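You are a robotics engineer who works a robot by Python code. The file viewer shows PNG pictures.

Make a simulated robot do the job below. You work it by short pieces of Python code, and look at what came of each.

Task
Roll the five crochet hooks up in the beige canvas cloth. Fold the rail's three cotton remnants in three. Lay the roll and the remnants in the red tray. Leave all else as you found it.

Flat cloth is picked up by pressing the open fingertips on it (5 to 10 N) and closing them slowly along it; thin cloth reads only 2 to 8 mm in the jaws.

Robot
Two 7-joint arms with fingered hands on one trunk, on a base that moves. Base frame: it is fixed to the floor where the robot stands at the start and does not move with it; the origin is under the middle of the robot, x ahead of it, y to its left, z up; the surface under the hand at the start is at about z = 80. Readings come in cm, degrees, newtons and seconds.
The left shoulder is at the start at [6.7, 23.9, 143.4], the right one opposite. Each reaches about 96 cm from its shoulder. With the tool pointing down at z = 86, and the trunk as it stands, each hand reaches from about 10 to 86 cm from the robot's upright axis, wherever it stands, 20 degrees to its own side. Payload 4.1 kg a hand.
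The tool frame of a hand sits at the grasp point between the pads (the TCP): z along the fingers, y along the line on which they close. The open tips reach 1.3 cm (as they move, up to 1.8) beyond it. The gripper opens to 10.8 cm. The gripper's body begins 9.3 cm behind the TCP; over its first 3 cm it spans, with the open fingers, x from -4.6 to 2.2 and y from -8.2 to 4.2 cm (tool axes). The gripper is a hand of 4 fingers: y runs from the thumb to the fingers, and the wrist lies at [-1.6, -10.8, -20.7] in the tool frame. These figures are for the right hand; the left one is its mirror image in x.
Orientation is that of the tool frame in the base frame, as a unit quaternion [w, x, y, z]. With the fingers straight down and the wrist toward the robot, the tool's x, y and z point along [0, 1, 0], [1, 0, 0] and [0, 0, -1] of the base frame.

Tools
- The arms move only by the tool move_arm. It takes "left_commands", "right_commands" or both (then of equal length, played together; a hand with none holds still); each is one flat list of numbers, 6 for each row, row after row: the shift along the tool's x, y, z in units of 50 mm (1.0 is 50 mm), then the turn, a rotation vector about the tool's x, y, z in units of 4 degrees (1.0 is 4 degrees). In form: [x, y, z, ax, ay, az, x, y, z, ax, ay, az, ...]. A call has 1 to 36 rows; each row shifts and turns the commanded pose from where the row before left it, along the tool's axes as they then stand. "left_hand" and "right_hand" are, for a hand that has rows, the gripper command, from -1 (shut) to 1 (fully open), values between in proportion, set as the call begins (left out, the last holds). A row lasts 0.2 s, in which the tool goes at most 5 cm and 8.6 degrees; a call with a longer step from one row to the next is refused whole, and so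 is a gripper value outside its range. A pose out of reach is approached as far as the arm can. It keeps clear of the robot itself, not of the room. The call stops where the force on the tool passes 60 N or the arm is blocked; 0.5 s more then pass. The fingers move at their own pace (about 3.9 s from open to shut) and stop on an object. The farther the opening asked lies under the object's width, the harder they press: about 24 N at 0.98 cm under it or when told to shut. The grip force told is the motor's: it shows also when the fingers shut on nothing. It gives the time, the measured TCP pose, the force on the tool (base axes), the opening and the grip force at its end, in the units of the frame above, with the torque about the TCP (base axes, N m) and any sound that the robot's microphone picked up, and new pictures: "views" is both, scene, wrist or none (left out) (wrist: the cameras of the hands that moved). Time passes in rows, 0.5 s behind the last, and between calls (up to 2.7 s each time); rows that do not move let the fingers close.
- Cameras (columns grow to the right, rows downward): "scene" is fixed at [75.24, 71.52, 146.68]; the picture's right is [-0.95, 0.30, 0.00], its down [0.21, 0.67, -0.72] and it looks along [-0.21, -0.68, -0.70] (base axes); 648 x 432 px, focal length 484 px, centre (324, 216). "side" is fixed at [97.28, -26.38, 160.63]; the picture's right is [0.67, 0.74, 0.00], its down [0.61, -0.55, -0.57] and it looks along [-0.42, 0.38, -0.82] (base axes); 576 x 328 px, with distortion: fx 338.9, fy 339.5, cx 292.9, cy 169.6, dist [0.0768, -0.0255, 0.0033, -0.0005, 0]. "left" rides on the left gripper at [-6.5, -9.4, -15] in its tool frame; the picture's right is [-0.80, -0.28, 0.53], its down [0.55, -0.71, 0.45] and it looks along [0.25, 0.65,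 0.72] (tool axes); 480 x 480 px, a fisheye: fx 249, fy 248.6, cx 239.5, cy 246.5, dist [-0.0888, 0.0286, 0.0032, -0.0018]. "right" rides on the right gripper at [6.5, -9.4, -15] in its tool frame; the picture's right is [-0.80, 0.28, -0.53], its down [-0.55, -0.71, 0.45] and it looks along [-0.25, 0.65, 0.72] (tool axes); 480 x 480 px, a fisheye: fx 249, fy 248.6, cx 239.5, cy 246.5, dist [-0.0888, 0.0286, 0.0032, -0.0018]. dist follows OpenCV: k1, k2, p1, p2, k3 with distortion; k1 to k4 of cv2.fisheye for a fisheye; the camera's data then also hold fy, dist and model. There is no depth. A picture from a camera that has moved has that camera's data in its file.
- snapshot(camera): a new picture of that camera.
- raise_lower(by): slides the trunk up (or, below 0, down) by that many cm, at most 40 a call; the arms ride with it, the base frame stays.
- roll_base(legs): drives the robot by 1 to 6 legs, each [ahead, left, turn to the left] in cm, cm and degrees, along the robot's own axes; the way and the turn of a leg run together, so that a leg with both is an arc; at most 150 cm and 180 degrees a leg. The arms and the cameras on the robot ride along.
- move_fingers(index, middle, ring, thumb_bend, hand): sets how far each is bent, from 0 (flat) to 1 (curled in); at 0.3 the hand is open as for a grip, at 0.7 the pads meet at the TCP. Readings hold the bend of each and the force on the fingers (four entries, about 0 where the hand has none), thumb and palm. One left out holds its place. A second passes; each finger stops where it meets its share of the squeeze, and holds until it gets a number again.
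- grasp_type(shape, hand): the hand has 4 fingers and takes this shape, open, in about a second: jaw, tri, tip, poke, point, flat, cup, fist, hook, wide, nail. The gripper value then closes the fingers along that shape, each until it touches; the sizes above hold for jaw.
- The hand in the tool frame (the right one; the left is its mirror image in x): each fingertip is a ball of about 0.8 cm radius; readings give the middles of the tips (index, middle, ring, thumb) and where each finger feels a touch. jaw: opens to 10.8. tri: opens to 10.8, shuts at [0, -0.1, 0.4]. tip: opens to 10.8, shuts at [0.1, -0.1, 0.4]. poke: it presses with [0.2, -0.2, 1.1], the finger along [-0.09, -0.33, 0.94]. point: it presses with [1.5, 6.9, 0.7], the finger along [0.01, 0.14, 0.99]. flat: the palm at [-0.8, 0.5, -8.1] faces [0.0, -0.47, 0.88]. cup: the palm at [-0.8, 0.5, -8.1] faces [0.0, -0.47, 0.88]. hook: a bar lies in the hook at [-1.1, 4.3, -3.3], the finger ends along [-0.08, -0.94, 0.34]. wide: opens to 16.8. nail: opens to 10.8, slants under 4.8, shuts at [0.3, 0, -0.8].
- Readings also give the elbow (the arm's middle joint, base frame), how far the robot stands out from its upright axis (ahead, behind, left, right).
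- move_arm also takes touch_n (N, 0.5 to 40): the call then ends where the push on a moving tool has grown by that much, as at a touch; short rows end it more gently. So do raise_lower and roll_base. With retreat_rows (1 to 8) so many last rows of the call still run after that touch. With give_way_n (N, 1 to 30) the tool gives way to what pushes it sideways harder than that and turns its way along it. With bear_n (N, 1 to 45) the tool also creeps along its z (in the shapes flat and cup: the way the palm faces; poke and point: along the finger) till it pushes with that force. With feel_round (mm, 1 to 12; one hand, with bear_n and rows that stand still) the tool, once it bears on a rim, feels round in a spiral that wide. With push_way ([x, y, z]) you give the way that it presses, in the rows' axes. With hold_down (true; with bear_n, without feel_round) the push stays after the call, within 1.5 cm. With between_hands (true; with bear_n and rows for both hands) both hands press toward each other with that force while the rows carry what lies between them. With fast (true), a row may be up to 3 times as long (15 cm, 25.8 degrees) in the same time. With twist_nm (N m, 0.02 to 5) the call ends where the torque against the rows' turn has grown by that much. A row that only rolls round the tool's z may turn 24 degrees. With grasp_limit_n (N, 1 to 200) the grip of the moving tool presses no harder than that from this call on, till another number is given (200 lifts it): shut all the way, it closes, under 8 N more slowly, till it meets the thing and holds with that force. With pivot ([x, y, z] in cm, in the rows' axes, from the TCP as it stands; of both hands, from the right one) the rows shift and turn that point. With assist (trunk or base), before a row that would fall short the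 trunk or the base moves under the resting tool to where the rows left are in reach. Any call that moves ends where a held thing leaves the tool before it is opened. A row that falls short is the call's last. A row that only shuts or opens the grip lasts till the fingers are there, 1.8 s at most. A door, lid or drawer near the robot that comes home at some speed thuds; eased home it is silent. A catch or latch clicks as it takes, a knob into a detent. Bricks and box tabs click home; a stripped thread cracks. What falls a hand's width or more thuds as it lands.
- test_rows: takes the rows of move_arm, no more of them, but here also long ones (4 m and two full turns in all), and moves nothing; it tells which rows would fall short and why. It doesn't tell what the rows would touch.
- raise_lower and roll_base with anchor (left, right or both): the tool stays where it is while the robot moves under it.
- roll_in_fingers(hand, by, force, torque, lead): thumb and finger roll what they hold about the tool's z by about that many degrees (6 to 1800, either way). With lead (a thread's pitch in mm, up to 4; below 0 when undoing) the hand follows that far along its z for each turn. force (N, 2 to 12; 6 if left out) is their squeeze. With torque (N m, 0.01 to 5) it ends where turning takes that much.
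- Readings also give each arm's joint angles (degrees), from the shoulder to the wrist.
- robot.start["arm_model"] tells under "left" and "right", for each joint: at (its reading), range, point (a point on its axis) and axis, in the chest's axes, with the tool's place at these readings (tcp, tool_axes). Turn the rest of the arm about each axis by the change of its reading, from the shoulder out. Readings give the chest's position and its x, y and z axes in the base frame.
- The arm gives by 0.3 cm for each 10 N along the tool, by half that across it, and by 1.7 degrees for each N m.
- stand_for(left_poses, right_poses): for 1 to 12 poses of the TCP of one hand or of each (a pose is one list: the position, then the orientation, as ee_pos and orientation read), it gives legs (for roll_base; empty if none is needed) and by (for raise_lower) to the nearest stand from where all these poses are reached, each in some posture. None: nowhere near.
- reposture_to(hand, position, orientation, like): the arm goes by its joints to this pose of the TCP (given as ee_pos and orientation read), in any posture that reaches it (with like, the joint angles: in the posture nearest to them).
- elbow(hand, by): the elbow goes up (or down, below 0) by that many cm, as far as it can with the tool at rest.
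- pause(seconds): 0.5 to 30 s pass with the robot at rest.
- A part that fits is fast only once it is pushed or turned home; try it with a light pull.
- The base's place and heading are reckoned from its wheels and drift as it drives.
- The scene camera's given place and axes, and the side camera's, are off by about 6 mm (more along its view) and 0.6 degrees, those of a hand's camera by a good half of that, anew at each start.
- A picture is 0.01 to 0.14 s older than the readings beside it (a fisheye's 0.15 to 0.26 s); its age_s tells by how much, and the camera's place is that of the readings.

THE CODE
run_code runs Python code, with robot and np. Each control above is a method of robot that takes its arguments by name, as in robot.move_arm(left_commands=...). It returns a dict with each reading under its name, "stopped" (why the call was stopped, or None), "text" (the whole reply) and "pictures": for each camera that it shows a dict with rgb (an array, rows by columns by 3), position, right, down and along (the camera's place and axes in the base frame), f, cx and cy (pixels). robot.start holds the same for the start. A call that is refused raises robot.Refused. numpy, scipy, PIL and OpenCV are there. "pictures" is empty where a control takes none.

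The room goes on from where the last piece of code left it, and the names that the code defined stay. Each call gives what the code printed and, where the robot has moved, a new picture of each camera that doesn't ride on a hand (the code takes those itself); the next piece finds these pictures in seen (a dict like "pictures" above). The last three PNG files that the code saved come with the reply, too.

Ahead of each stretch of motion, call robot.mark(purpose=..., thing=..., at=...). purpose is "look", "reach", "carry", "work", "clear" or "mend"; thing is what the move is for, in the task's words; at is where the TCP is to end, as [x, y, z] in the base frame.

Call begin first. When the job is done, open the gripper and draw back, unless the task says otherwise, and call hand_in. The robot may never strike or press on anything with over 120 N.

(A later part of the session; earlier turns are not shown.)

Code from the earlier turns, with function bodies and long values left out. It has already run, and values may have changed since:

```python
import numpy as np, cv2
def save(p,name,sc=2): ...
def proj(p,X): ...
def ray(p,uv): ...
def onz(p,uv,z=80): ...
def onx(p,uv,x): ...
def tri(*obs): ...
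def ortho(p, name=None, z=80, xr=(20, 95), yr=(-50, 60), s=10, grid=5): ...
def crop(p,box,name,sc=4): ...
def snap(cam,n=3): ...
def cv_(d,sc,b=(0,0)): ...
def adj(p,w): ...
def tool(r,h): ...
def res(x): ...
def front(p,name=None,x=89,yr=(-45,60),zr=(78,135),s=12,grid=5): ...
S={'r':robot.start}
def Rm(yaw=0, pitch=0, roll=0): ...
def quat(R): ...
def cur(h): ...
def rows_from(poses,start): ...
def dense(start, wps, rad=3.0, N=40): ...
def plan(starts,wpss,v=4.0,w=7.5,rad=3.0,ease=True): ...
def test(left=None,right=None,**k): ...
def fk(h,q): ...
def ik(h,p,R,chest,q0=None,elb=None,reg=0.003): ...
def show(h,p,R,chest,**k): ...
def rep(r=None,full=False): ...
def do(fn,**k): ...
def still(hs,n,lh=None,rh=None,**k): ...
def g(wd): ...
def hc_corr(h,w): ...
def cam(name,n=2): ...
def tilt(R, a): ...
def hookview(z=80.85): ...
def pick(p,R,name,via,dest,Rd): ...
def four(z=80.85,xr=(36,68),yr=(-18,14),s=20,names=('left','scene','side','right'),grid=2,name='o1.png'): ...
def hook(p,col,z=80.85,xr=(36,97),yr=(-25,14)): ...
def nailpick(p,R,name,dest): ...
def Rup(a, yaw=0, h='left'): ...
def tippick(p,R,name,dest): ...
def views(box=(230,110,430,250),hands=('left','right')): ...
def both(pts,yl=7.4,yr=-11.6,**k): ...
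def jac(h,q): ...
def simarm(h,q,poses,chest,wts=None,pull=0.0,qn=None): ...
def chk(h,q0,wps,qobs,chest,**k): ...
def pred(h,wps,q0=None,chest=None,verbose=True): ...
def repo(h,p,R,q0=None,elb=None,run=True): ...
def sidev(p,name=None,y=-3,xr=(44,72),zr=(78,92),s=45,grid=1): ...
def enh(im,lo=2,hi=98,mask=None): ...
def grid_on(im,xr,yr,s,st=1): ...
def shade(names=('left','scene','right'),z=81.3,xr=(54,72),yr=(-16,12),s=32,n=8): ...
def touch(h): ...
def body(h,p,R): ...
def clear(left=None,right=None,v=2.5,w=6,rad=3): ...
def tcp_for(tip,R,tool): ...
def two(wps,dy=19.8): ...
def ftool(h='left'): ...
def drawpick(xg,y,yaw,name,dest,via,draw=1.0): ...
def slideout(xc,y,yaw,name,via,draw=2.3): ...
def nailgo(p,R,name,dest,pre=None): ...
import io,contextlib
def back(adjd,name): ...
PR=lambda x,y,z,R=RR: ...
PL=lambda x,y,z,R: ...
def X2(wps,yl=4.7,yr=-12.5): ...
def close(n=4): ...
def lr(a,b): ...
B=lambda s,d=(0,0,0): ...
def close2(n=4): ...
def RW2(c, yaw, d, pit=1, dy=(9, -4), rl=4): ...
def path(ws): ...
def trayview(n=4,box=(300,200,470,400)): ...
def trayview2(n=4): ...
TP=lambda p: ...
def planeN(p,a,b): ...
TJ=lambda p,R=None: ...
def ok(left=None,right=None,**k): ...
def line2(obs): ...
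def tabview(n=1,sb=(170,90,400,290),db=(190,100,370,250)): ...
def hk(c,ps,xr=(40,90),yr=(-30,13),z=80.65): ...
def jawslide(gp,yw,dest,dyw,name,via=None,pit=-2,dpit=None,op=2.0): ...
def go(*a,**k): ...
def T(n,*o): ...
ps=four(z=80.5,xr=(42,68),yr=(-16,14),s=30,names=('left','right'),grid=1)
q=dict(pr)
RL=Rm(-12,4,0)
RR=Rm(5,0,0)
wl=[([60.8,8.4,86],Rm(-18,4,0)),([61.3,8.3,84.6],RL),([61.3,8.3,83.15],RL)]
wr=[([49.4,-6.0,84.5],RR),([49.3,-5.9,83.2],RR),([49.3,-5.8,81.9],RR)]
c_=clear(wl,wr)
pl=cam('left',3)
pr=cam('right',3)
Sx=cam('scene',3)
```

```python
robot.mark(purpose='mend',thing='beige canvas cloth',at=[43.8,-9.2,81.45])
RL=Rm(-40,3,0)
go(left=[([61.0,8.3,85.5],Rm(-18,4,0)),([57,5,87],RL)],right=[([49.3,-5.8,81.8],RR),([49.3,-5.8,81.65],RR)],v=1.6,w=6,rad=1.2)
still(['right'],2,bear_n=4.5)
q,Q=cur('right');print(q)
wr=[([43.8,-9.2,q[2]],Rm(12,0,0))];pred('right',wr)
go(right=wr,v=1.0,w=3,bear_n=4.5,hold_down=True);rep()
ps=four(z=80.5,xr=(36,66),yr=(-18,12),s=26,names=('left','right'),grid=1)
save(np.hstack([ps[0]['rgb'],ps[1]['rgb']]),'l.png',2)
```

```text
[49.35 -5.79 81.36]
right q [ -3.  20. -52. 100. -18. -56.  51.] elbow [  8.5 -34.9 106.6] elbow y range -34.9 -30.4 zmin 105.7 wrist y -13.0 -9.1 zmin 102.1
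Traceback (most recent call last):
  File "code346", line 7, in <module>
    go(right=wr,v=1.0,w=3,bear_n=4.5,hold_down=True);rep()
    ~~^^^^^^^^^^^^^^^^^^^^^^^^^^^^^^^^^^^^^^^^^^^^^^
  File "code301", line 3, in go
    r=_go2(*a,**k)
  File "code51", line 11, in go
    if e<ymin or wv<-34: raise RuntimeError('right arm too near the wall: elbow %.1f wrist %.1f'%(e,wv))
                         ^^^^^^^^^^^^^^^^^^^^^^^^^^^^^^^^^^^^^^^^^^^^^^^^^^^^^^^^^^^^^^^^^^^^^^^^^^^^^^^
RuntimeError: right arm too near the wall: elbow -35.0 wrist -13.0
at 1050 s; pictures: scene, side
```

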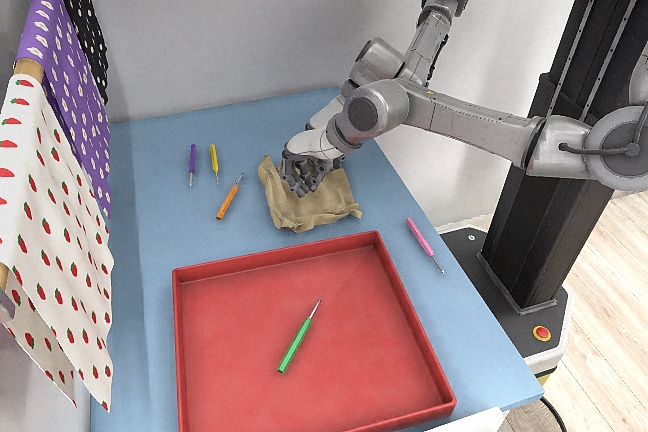

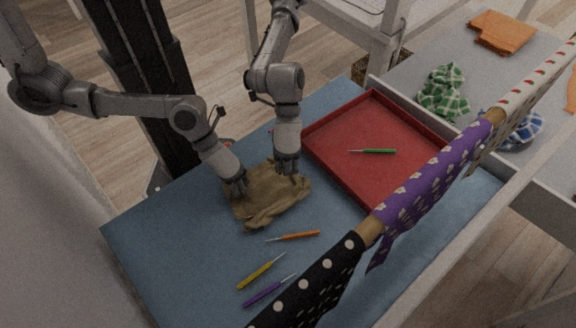

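```python
rep()
do('elbow',hand='right',by=-4);rep()
q,Q=cur('right')
wr=[([43.8,-8.6,q[2]],Rm(10,0,0))];pred('right',wr)
```

```text
t 1049.5 stopped: None | base [1.98, -0.21, -0.4] chest [2.07, -0.04, 143.35] out [61.0, 29.0, 44.0, 37.0]
  left [56.98  4.97 86.92] F [3.0, 1.5, 0.9] w 0.0 gf 3.1 ff [0.1, 0.0, 0.0, 0.0, 0.1, 0.1] elb [23.3, 36.3, 109.9] q [18.2, 24.1, -52.6, 96.0, 15.2, -49.0, 20.7]
  right [49.35 -5.79 81.36] F [-0.2, -2.2, 3.6] w 1.54 gf 0.1 ff [0.0, 0.0, 0.0, 0.0, 0.0, 0.0] elb [12.6, -29.5, 105.6] q [2.7, 11.9, -49.9, 91.3, -20.0, -59.2, 54.7]
t 1050.7 stopped: None | base [1.98, -0.21, -0.4] chest [2.08, -0.03, 143.37] out [61.0, 29.0, 44.0, 33.0]
  left [57.    4.98 86.91] F [1.2, 1.9, 0.8] w 0.0 gf 3.1 ff [0.0, 0.0, 0.0, 0.0, 0.0, 0.1] elb [23.4, 36.3, 109.9] q [18.2, 24.1, -52.6, 95.9, 15.2, -49.0, 20.7]
  right [49.41 -5.81 81.35] F [1.1, -1.1, 2.0] w 1.65 gf 0.0 ff [0.0, 0.1, 0.1, 0.1, 0.0, 0.0] elb [9.9, -25.6, 105.0] q [-1.7, 5.5, -42.1, 90.5, -22.2, -56.9, 44.9]
right q [ -8.  12. -44.  99. -20. -55.  41.] elbow [  5.1 -29.9 105.6] elbow y range -29.9 -26.2 zmin 105.1 wrist y -12.1 -8.9 zmin 102.1
at 1051 s; pictures: scene, side
```

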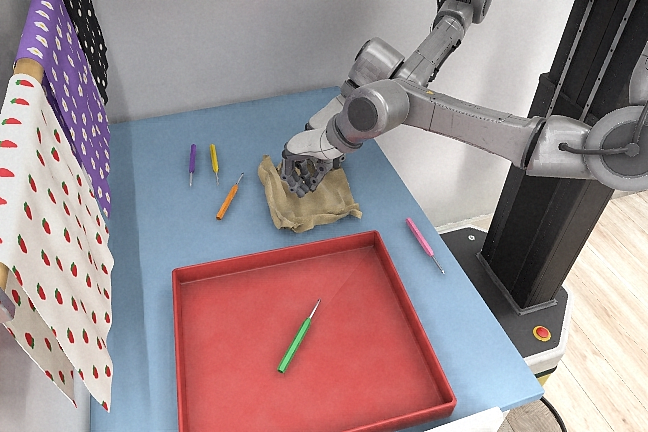

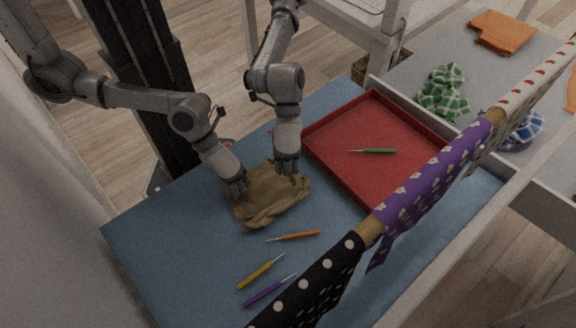

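```python
go(right=wr,v=1.0,w=3,bear_n=5,hold_down=True);rep()
ps=four(z=80.5,xr=(36,66),yr=(-18,12),s=26,names=('left','right'),grid=1)
save(np.hstack([ps[0]['rgb'],ps[1]['rgb']]),'l.png',2)
```

```text
> right_touch: [-, -, -, [0.25, -2.05, 1.4]]
t 1054.9 stopped: None | base [1.98, -0.21, -0.4] chest [2.03, -0.03, 143.38] out [61.0, 29.0, 44.0, 37.0]
  left [56.99  4.97 86.93] F [1.0, 2.0, 0.9] w 0.0 gf 2.9 ff [0.0, 0.1, 0.0, 0.1, 0.0, 0.0] elb [23.4, 36.3, 109.9] q [18.2, 24.1, -52.6, 95.9, 15.2, -49.0, 20.7]
  right [43.8  -8.54 81.36] F [1.4, -1.2, 6.0] w 1.52 gf 0.0 ff [0.1, 0.0, 0.0, 0.0, 0.8, 0.1] elb [4.9, -29.6, 105.6] q [-8.7, 11.7, -44.2, 99.2, -20.8, -54.9, 40.7]
at 1055 s; pictures: scene, side, o1.png, l.png
```

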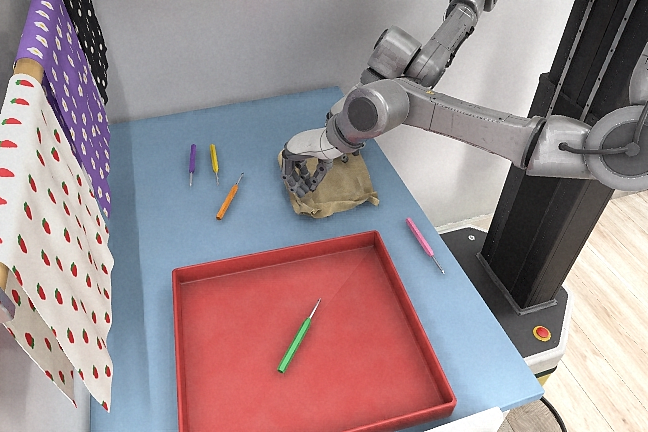

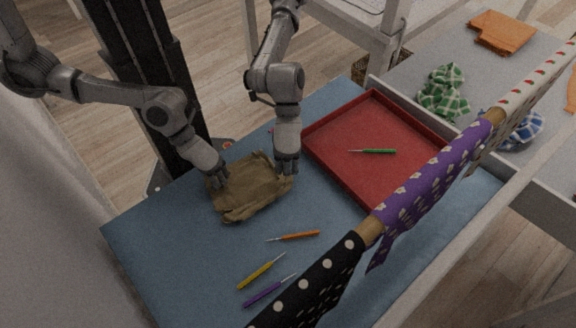

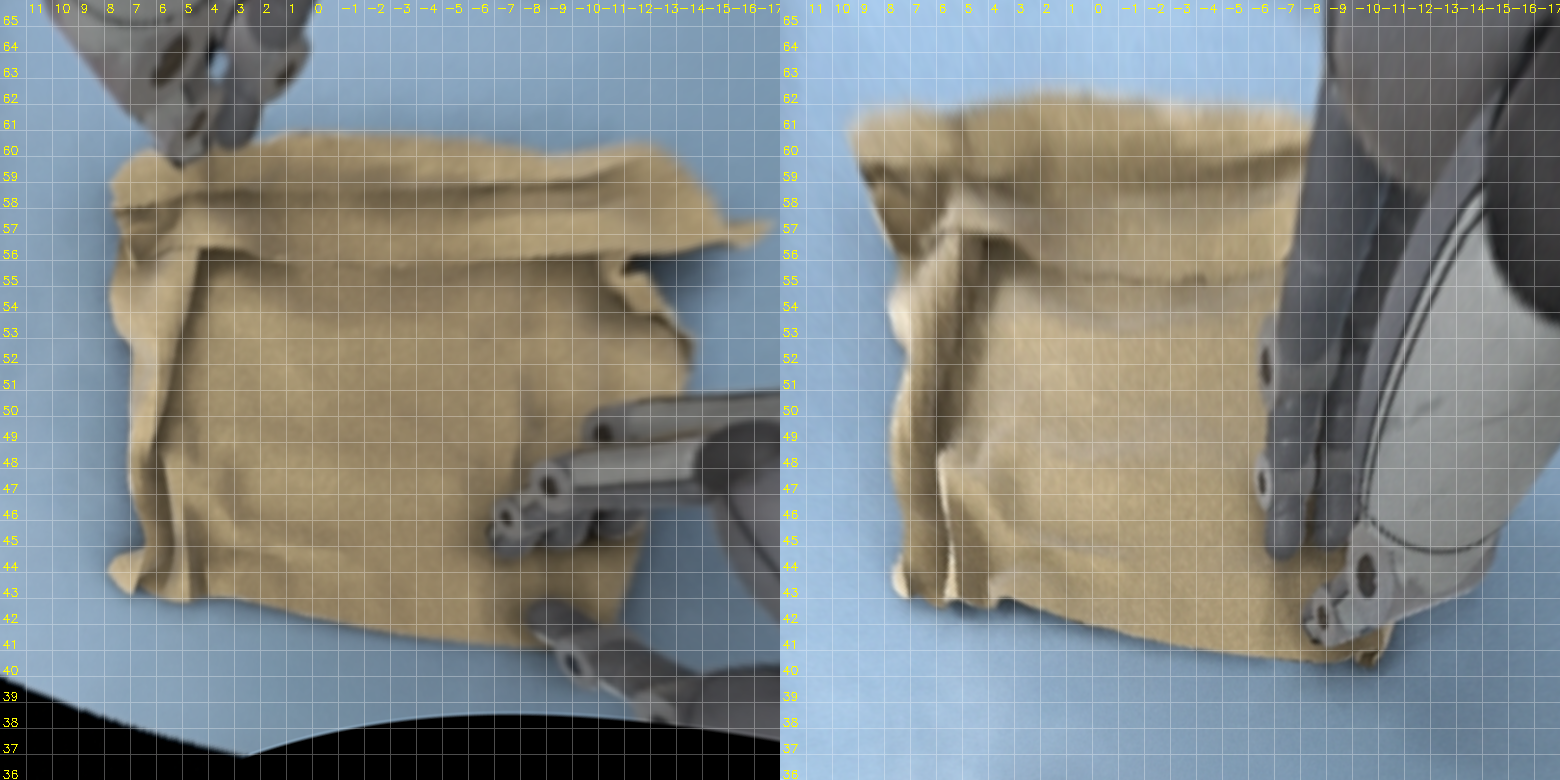

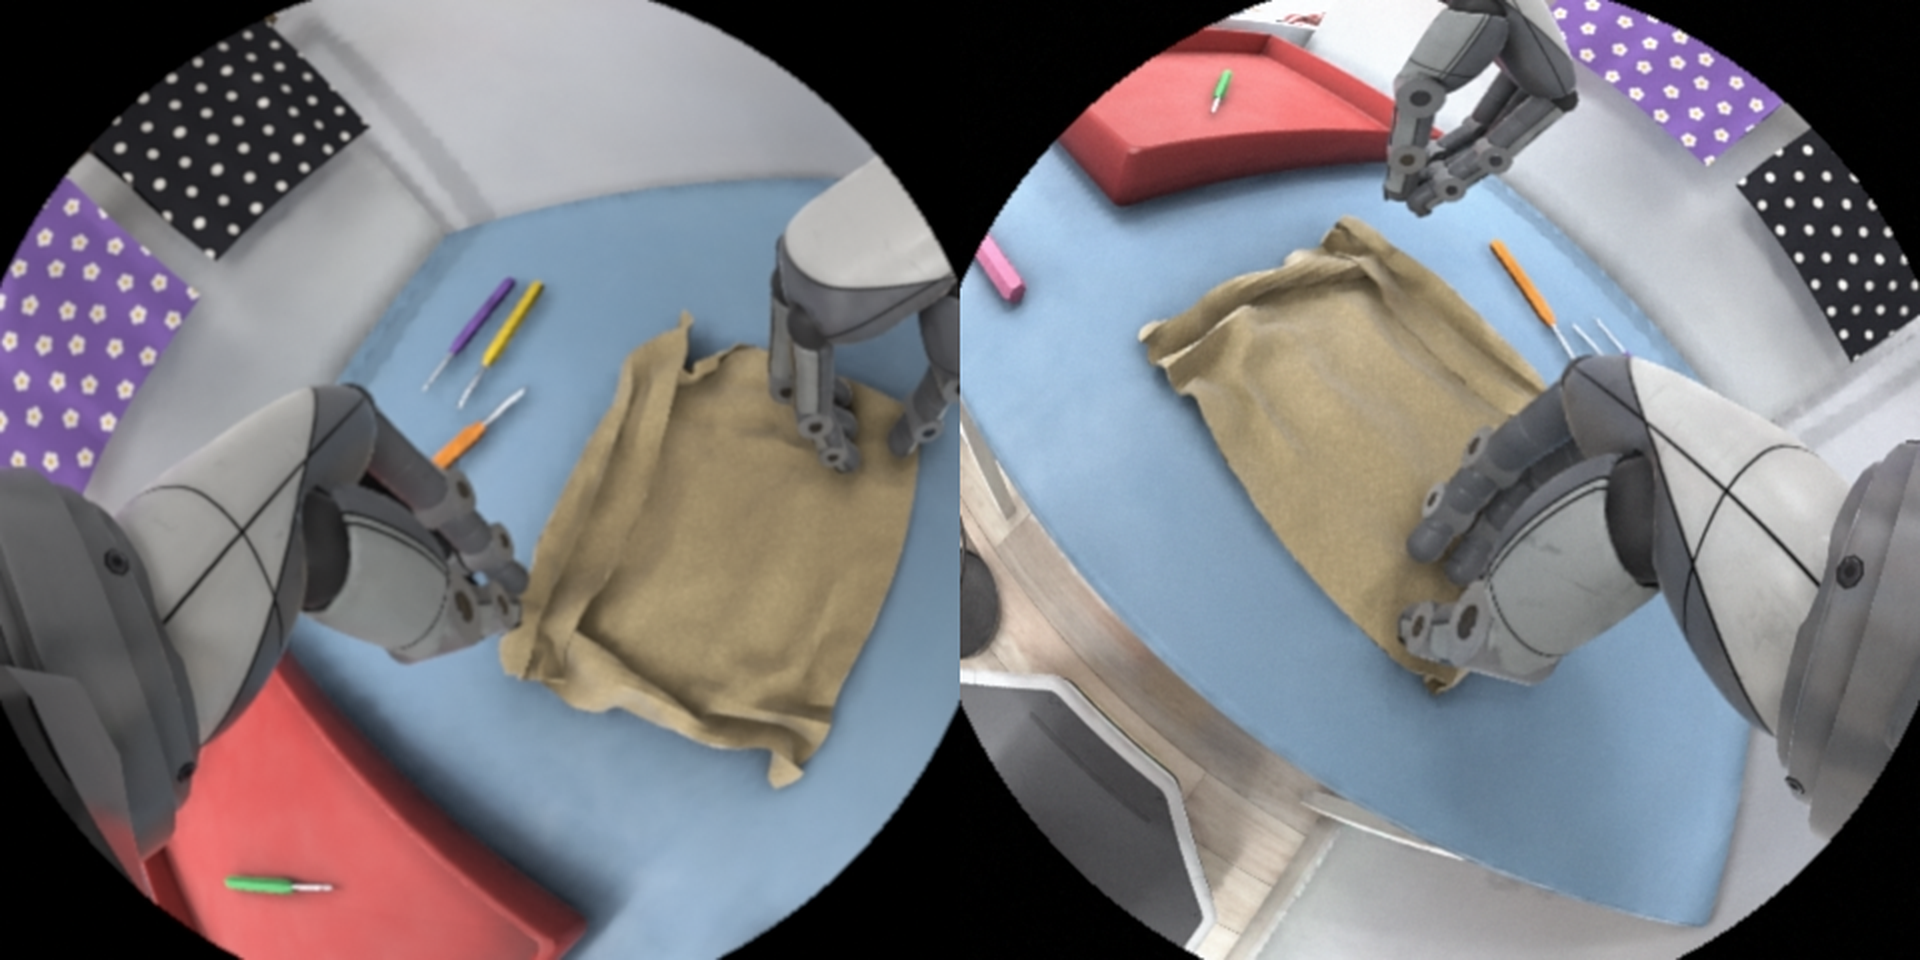

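```python
RL=Rm(-40,8,0)
wl=[([52.5,1.6,85],RL),([52.0,1.0,82.6],RL),([52.3,1.3,81.85],RL),([56,4.6,81.8],RL),([64,10.3,81.7],RL)]
c_=clear(wl,None,rad=0.6);print(test(wl,None)['text'][:100])
if c_>1.0:
    robot.mark(purpose='mend',thing='far left corner of the beige canvas cloth',at=[64,10.3,81.7])
    go(left=wl,v=1.1,w=4,rad=0.6);rep()
    ps=four(z=80.5,xr=(38,70),yr=(-18,16),s=24,names=('left','right'),grid=1)
    save(np.hstack([ps[0]['rgb'],ps[1]['rgb']]),'l.png',2)
```

```text
clear [ 9.7  7.2  4.9  3.9  5.9  8.3 10.6 13.  14.8 16.5 17.4]
every row is in reach
left fingertips at the last pose, as now bent (base frame): [[63.8, 9.2, 81.4]
t 1060.0 stopped: None | base [1.98, -0.21, -0.4] chest [2.06, -0.02, 143.34] out [67.0, 29.0, 46.0, 37.0]
  left [64.   10.31 81.74] F [0.5, 0.6, -0.1] w 0.0 gf 9.8 ff [0.1, 0.0, 0.1, 0.1, 0.0, 0.0] elb [27.4, 37.5, 112.3] q [24.7, 27.0, -55.9, 77.4, 25.6, -27.7, 15.9]
  right [43.79 -8.52 81.32] F [2.4, -1.6, 5.5] w 1.3 gf 0.2 ff [0.0, 0.0, 0.0, 0.1, 0.0, 0.0] elb [4.8, -29.6, 105.5] q [-8.7, 11.7, -44.3, 99.2, -20.9, -55.0, 40.7]
at 1061 s; pictures: scene, side, o1.png, l.png
```

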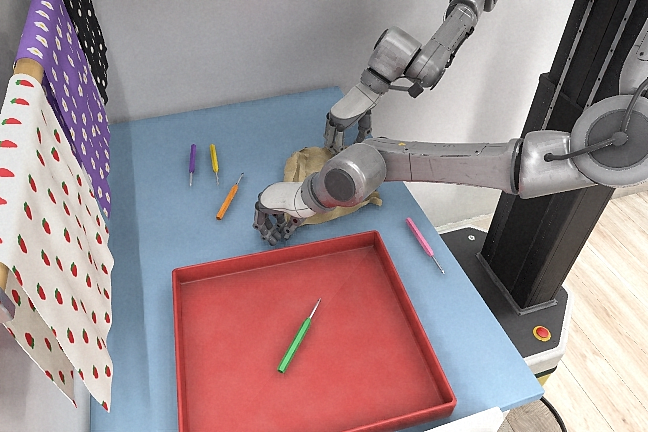

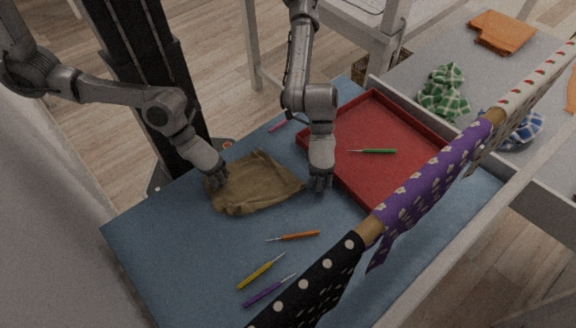

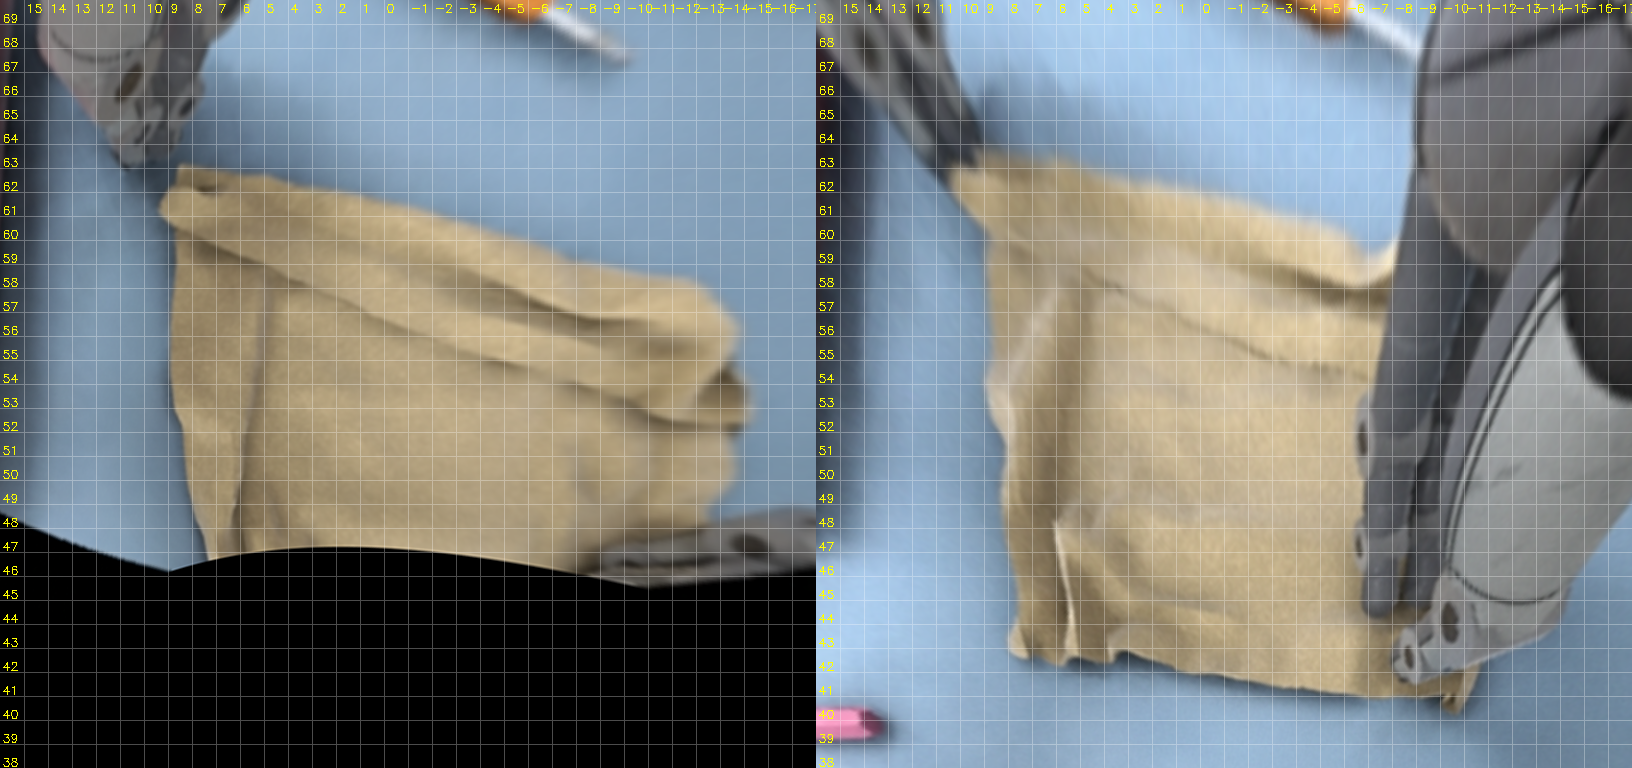

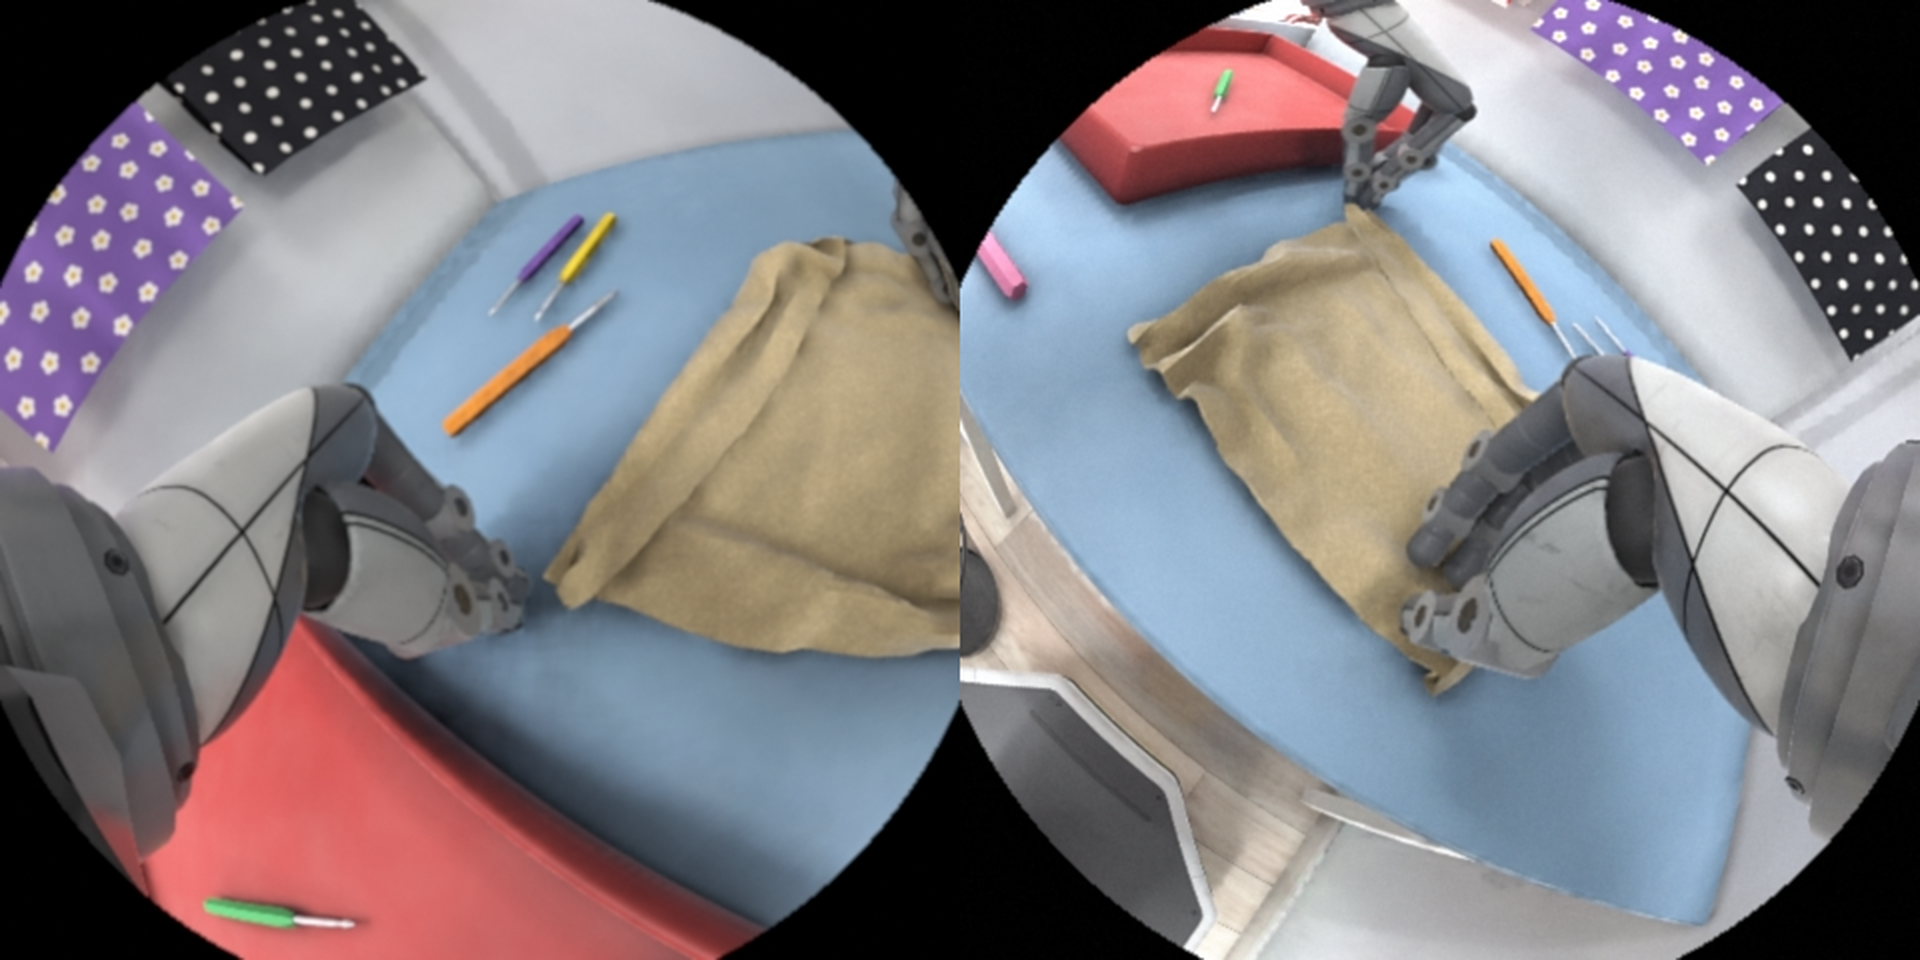

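```python
best=None
for yw in(-50,-65,-80):
  for y0 in(-3.5,-5.5):
    RL=Rm(yw,3,0);x0=56.6+(y0+2)*0.3
    wl=[([63,9,84.5],Rm(-42,6,0)),([x0+0.5,y0+1,84.5],RL),([x0,y0,82.0],RL)]
    with contextlib.redirect_stdout(io.StringIO()): c_=clear(wl,None,rad=1)
    print(yw,y0,round(c_,1),test(wl+[([x0+8.5,y0-1.5,81.6],RL)],None)['text'][:60])
```

```text
-50 -3.5 4.5 every row is in reach
left fingertips at the last pose, as n
-50 -5.5 2.6 every row is in reach
left fingertips at the last pose, as n
-65 -3.5 5.6 every row is in reach
left fingertips at the last pose, as n
-65 -5.5 4.1 every row is in reach
left fingertips at the last pose, as n
-80 -3.5 5.3 every row is in reach
left fingertips at the last pose, as n
-80 -5.5 4.2 every row is in reach
left fingertips at the last pose, as n
at 1063 s; pictures: scene, side
```

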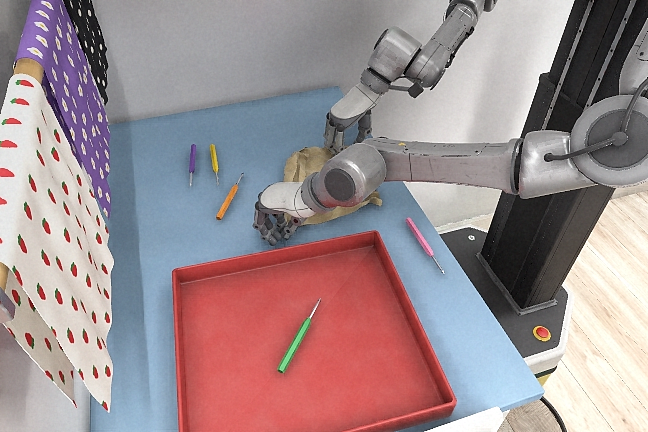

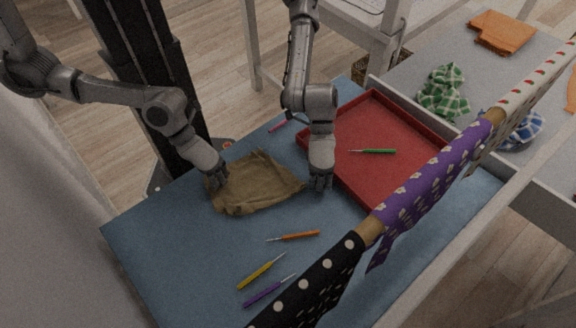

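```python
RL=Rm(-62,2,0);x0,y0=55.2,-5.0
robot.mark(purpose='mend',thing='far edge of the beige canvas cloth',at=[63.8,-6.3,81.5])
go(left=[([63,9,84.5],Rm(-42,6,0)),([x0+0.3,y0+1,84.5],RL),([x0,y0,81.75],RL)],v=2.2,w=5,rad=1.5)
still(['left'],2,bear_n=2.5);q,Q=cur('left');print(q)
go(left=[([x0+8.6,y0-1.3,q[2]],RL)],v=1.0,bear_n=2.5);rep()
ps=four(z=80.5,xr=(38,70),yr=(-18,16),s=24,names=('left','right'),grid=1)
save(np.hstack([ps[0]['rgb'],ps[1]['rgb']]),'l.png',2)
```

```text
[55.25 -4.98 81.52]
t 1070.5 stopped: None | base [1.98, -0.21, -0.4] chest [2.04, -0.12, 143.34] out [68.0, 29.0, 34.0, 37.0]
  left [63.82 -6.41 81.47] F [-3.0, 2.3, 2.8] w 0.0 gf 9.9 ff [0.0, 0.0, 0.0, 0.0, 0.0, 0.0] elb [36.9, 25.8, 116.3] q [43.1, 12.6, -72.4, 61.7, 50.9, -29.6, -4.0]
  right [43.83 -8.56 81.38] F [3.5, -1.3, 4.9] w 1.25 gf 0.3 ff [0.1, 0.0, 0.1, 0.0, 0.0, 0.0] elb [4.8, -29.6, 105.5] q [-8.7, 11.7, -44.2, 99.3, -21.0, -54.9, 40.8]
at 1071 s; pictures: scene, side, o1.png, l.png
```

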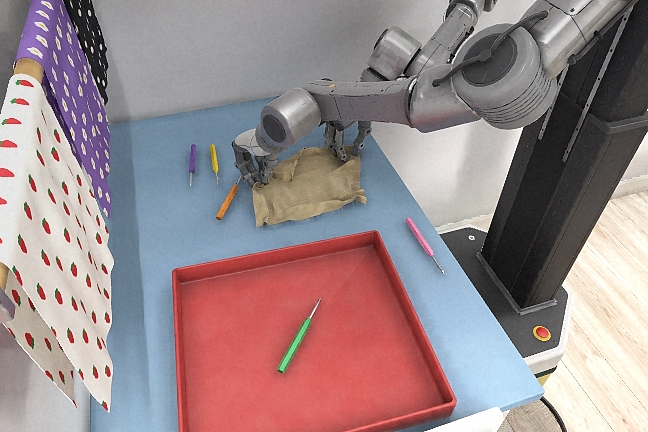

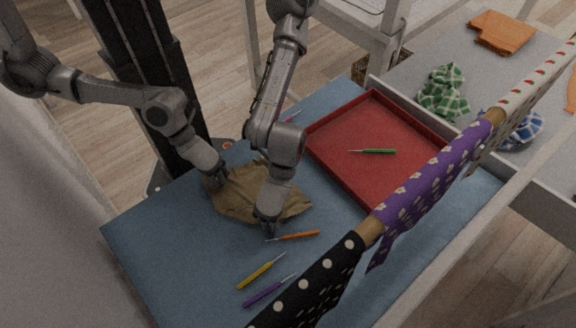

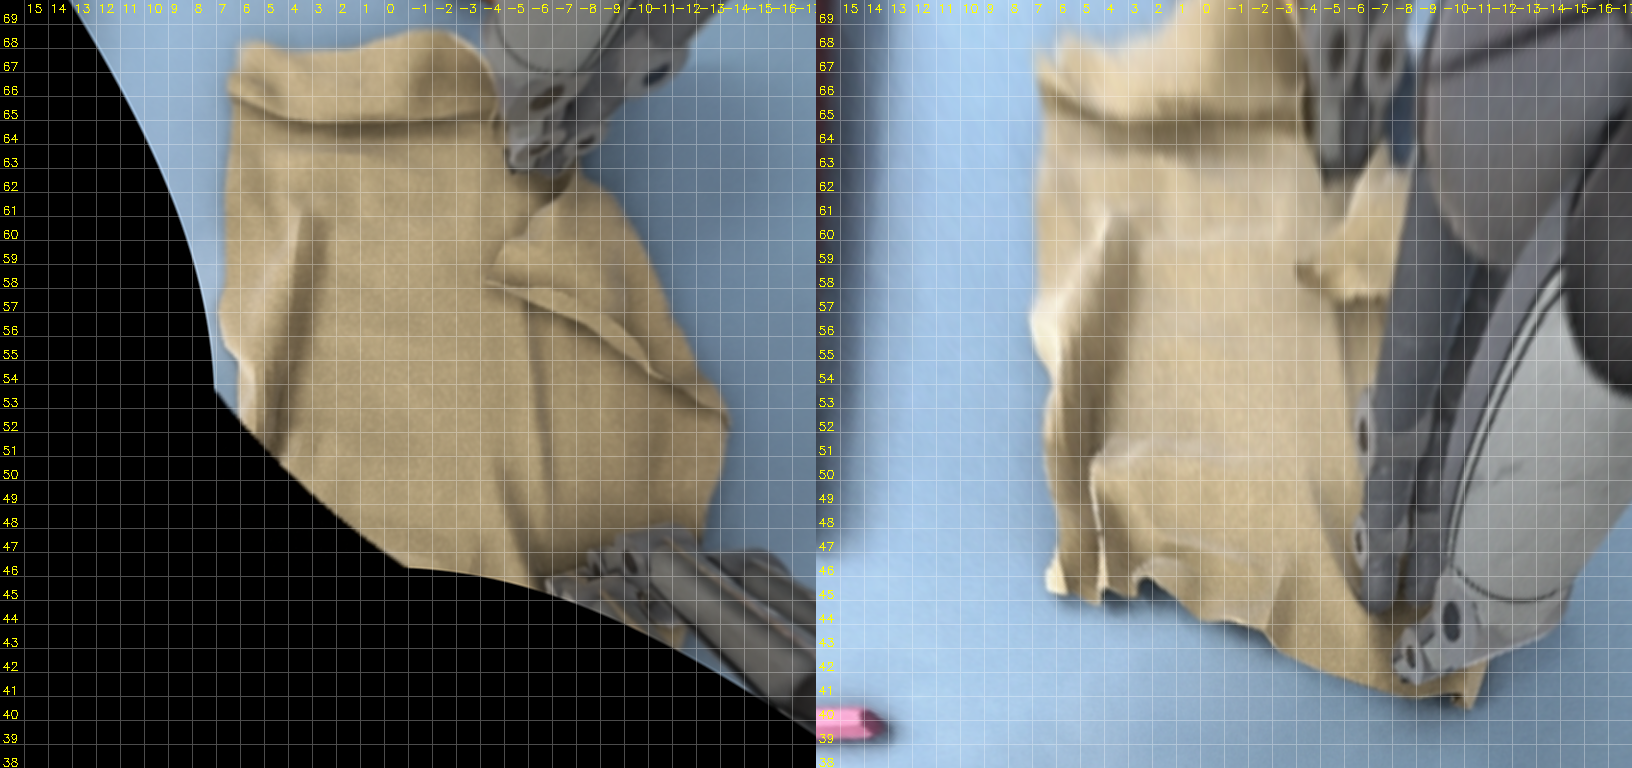

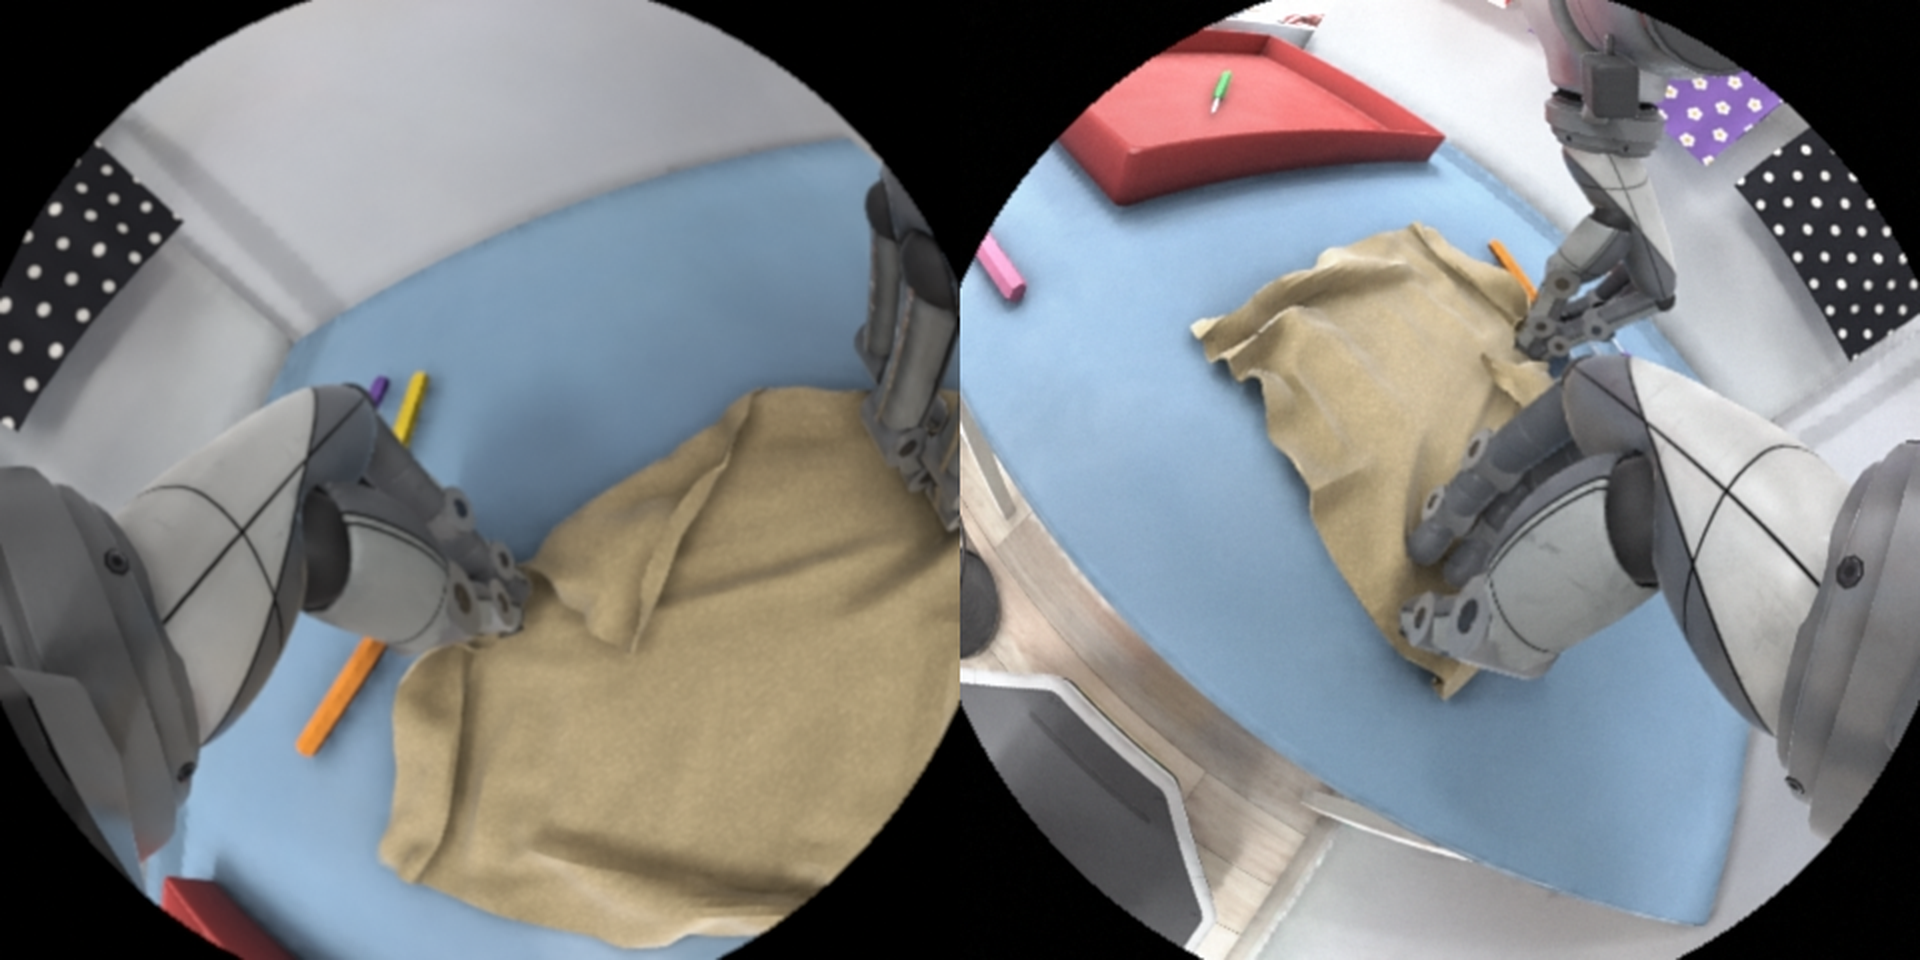

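```python
q,Q=cur('left')
robot.mark(purpose='mend',thing='near left corner of the beige canvas cloth',at=[48,7,87])
wl=[(q+[-1.0,0.1,0.5],Q),(q+[-1.5,0.5,4],Q),([55,3,88],Rm(-45,3,0)),([48,7,87],Rm(-35,2,0))]
clear(wl,None)
go(left=wl,v=2.4,w=5,rad=1.5);rep()
ps=four(z=80.5,xr=(38,70),yr=(-18,16),s=24,names=('left','right'),grid=1)
save(np.hstack([ps[0]['rgb'],ps[1]['rgb']]),'l.png',2)
```

```text
clear [7.7 8.8 9.3 9.4 9.7 9.6 9.5 8.7 8.  7.5 7.4]
t 1073.7 stopped: None | base [1.98, -0.21, -0.4] chest [1.98, -0.03, 143.34] out [52.0, 29.0, 48.0, 37.0]
  left [48.05  7.14 86.93] F [1.7, 2.1, -0.7] w 0.0 gf 3.1 ff [0.0, 0.0, 0.0, 0.0, 0.0, 0.0] elb [16.5, 40.0, 109.3] q [8.4, 29.2, -56.0, 108.3, 3.5, -52.8, 31.8]
  right [43.81 -8.53 81.35] F [2.1, -1.3, 6.0] w 1.28 gf 0.4 ff [0.0, 0.1, 0.1, 0.1, 0.1, 0.1] elb [4.9, -29.6, 105.5] q [-8.6, 11.7, -44.2, 99.2, -20.8, -55.0, 40.7]
at 1074 s; pictures: scene, side, o1.png, l.png
```

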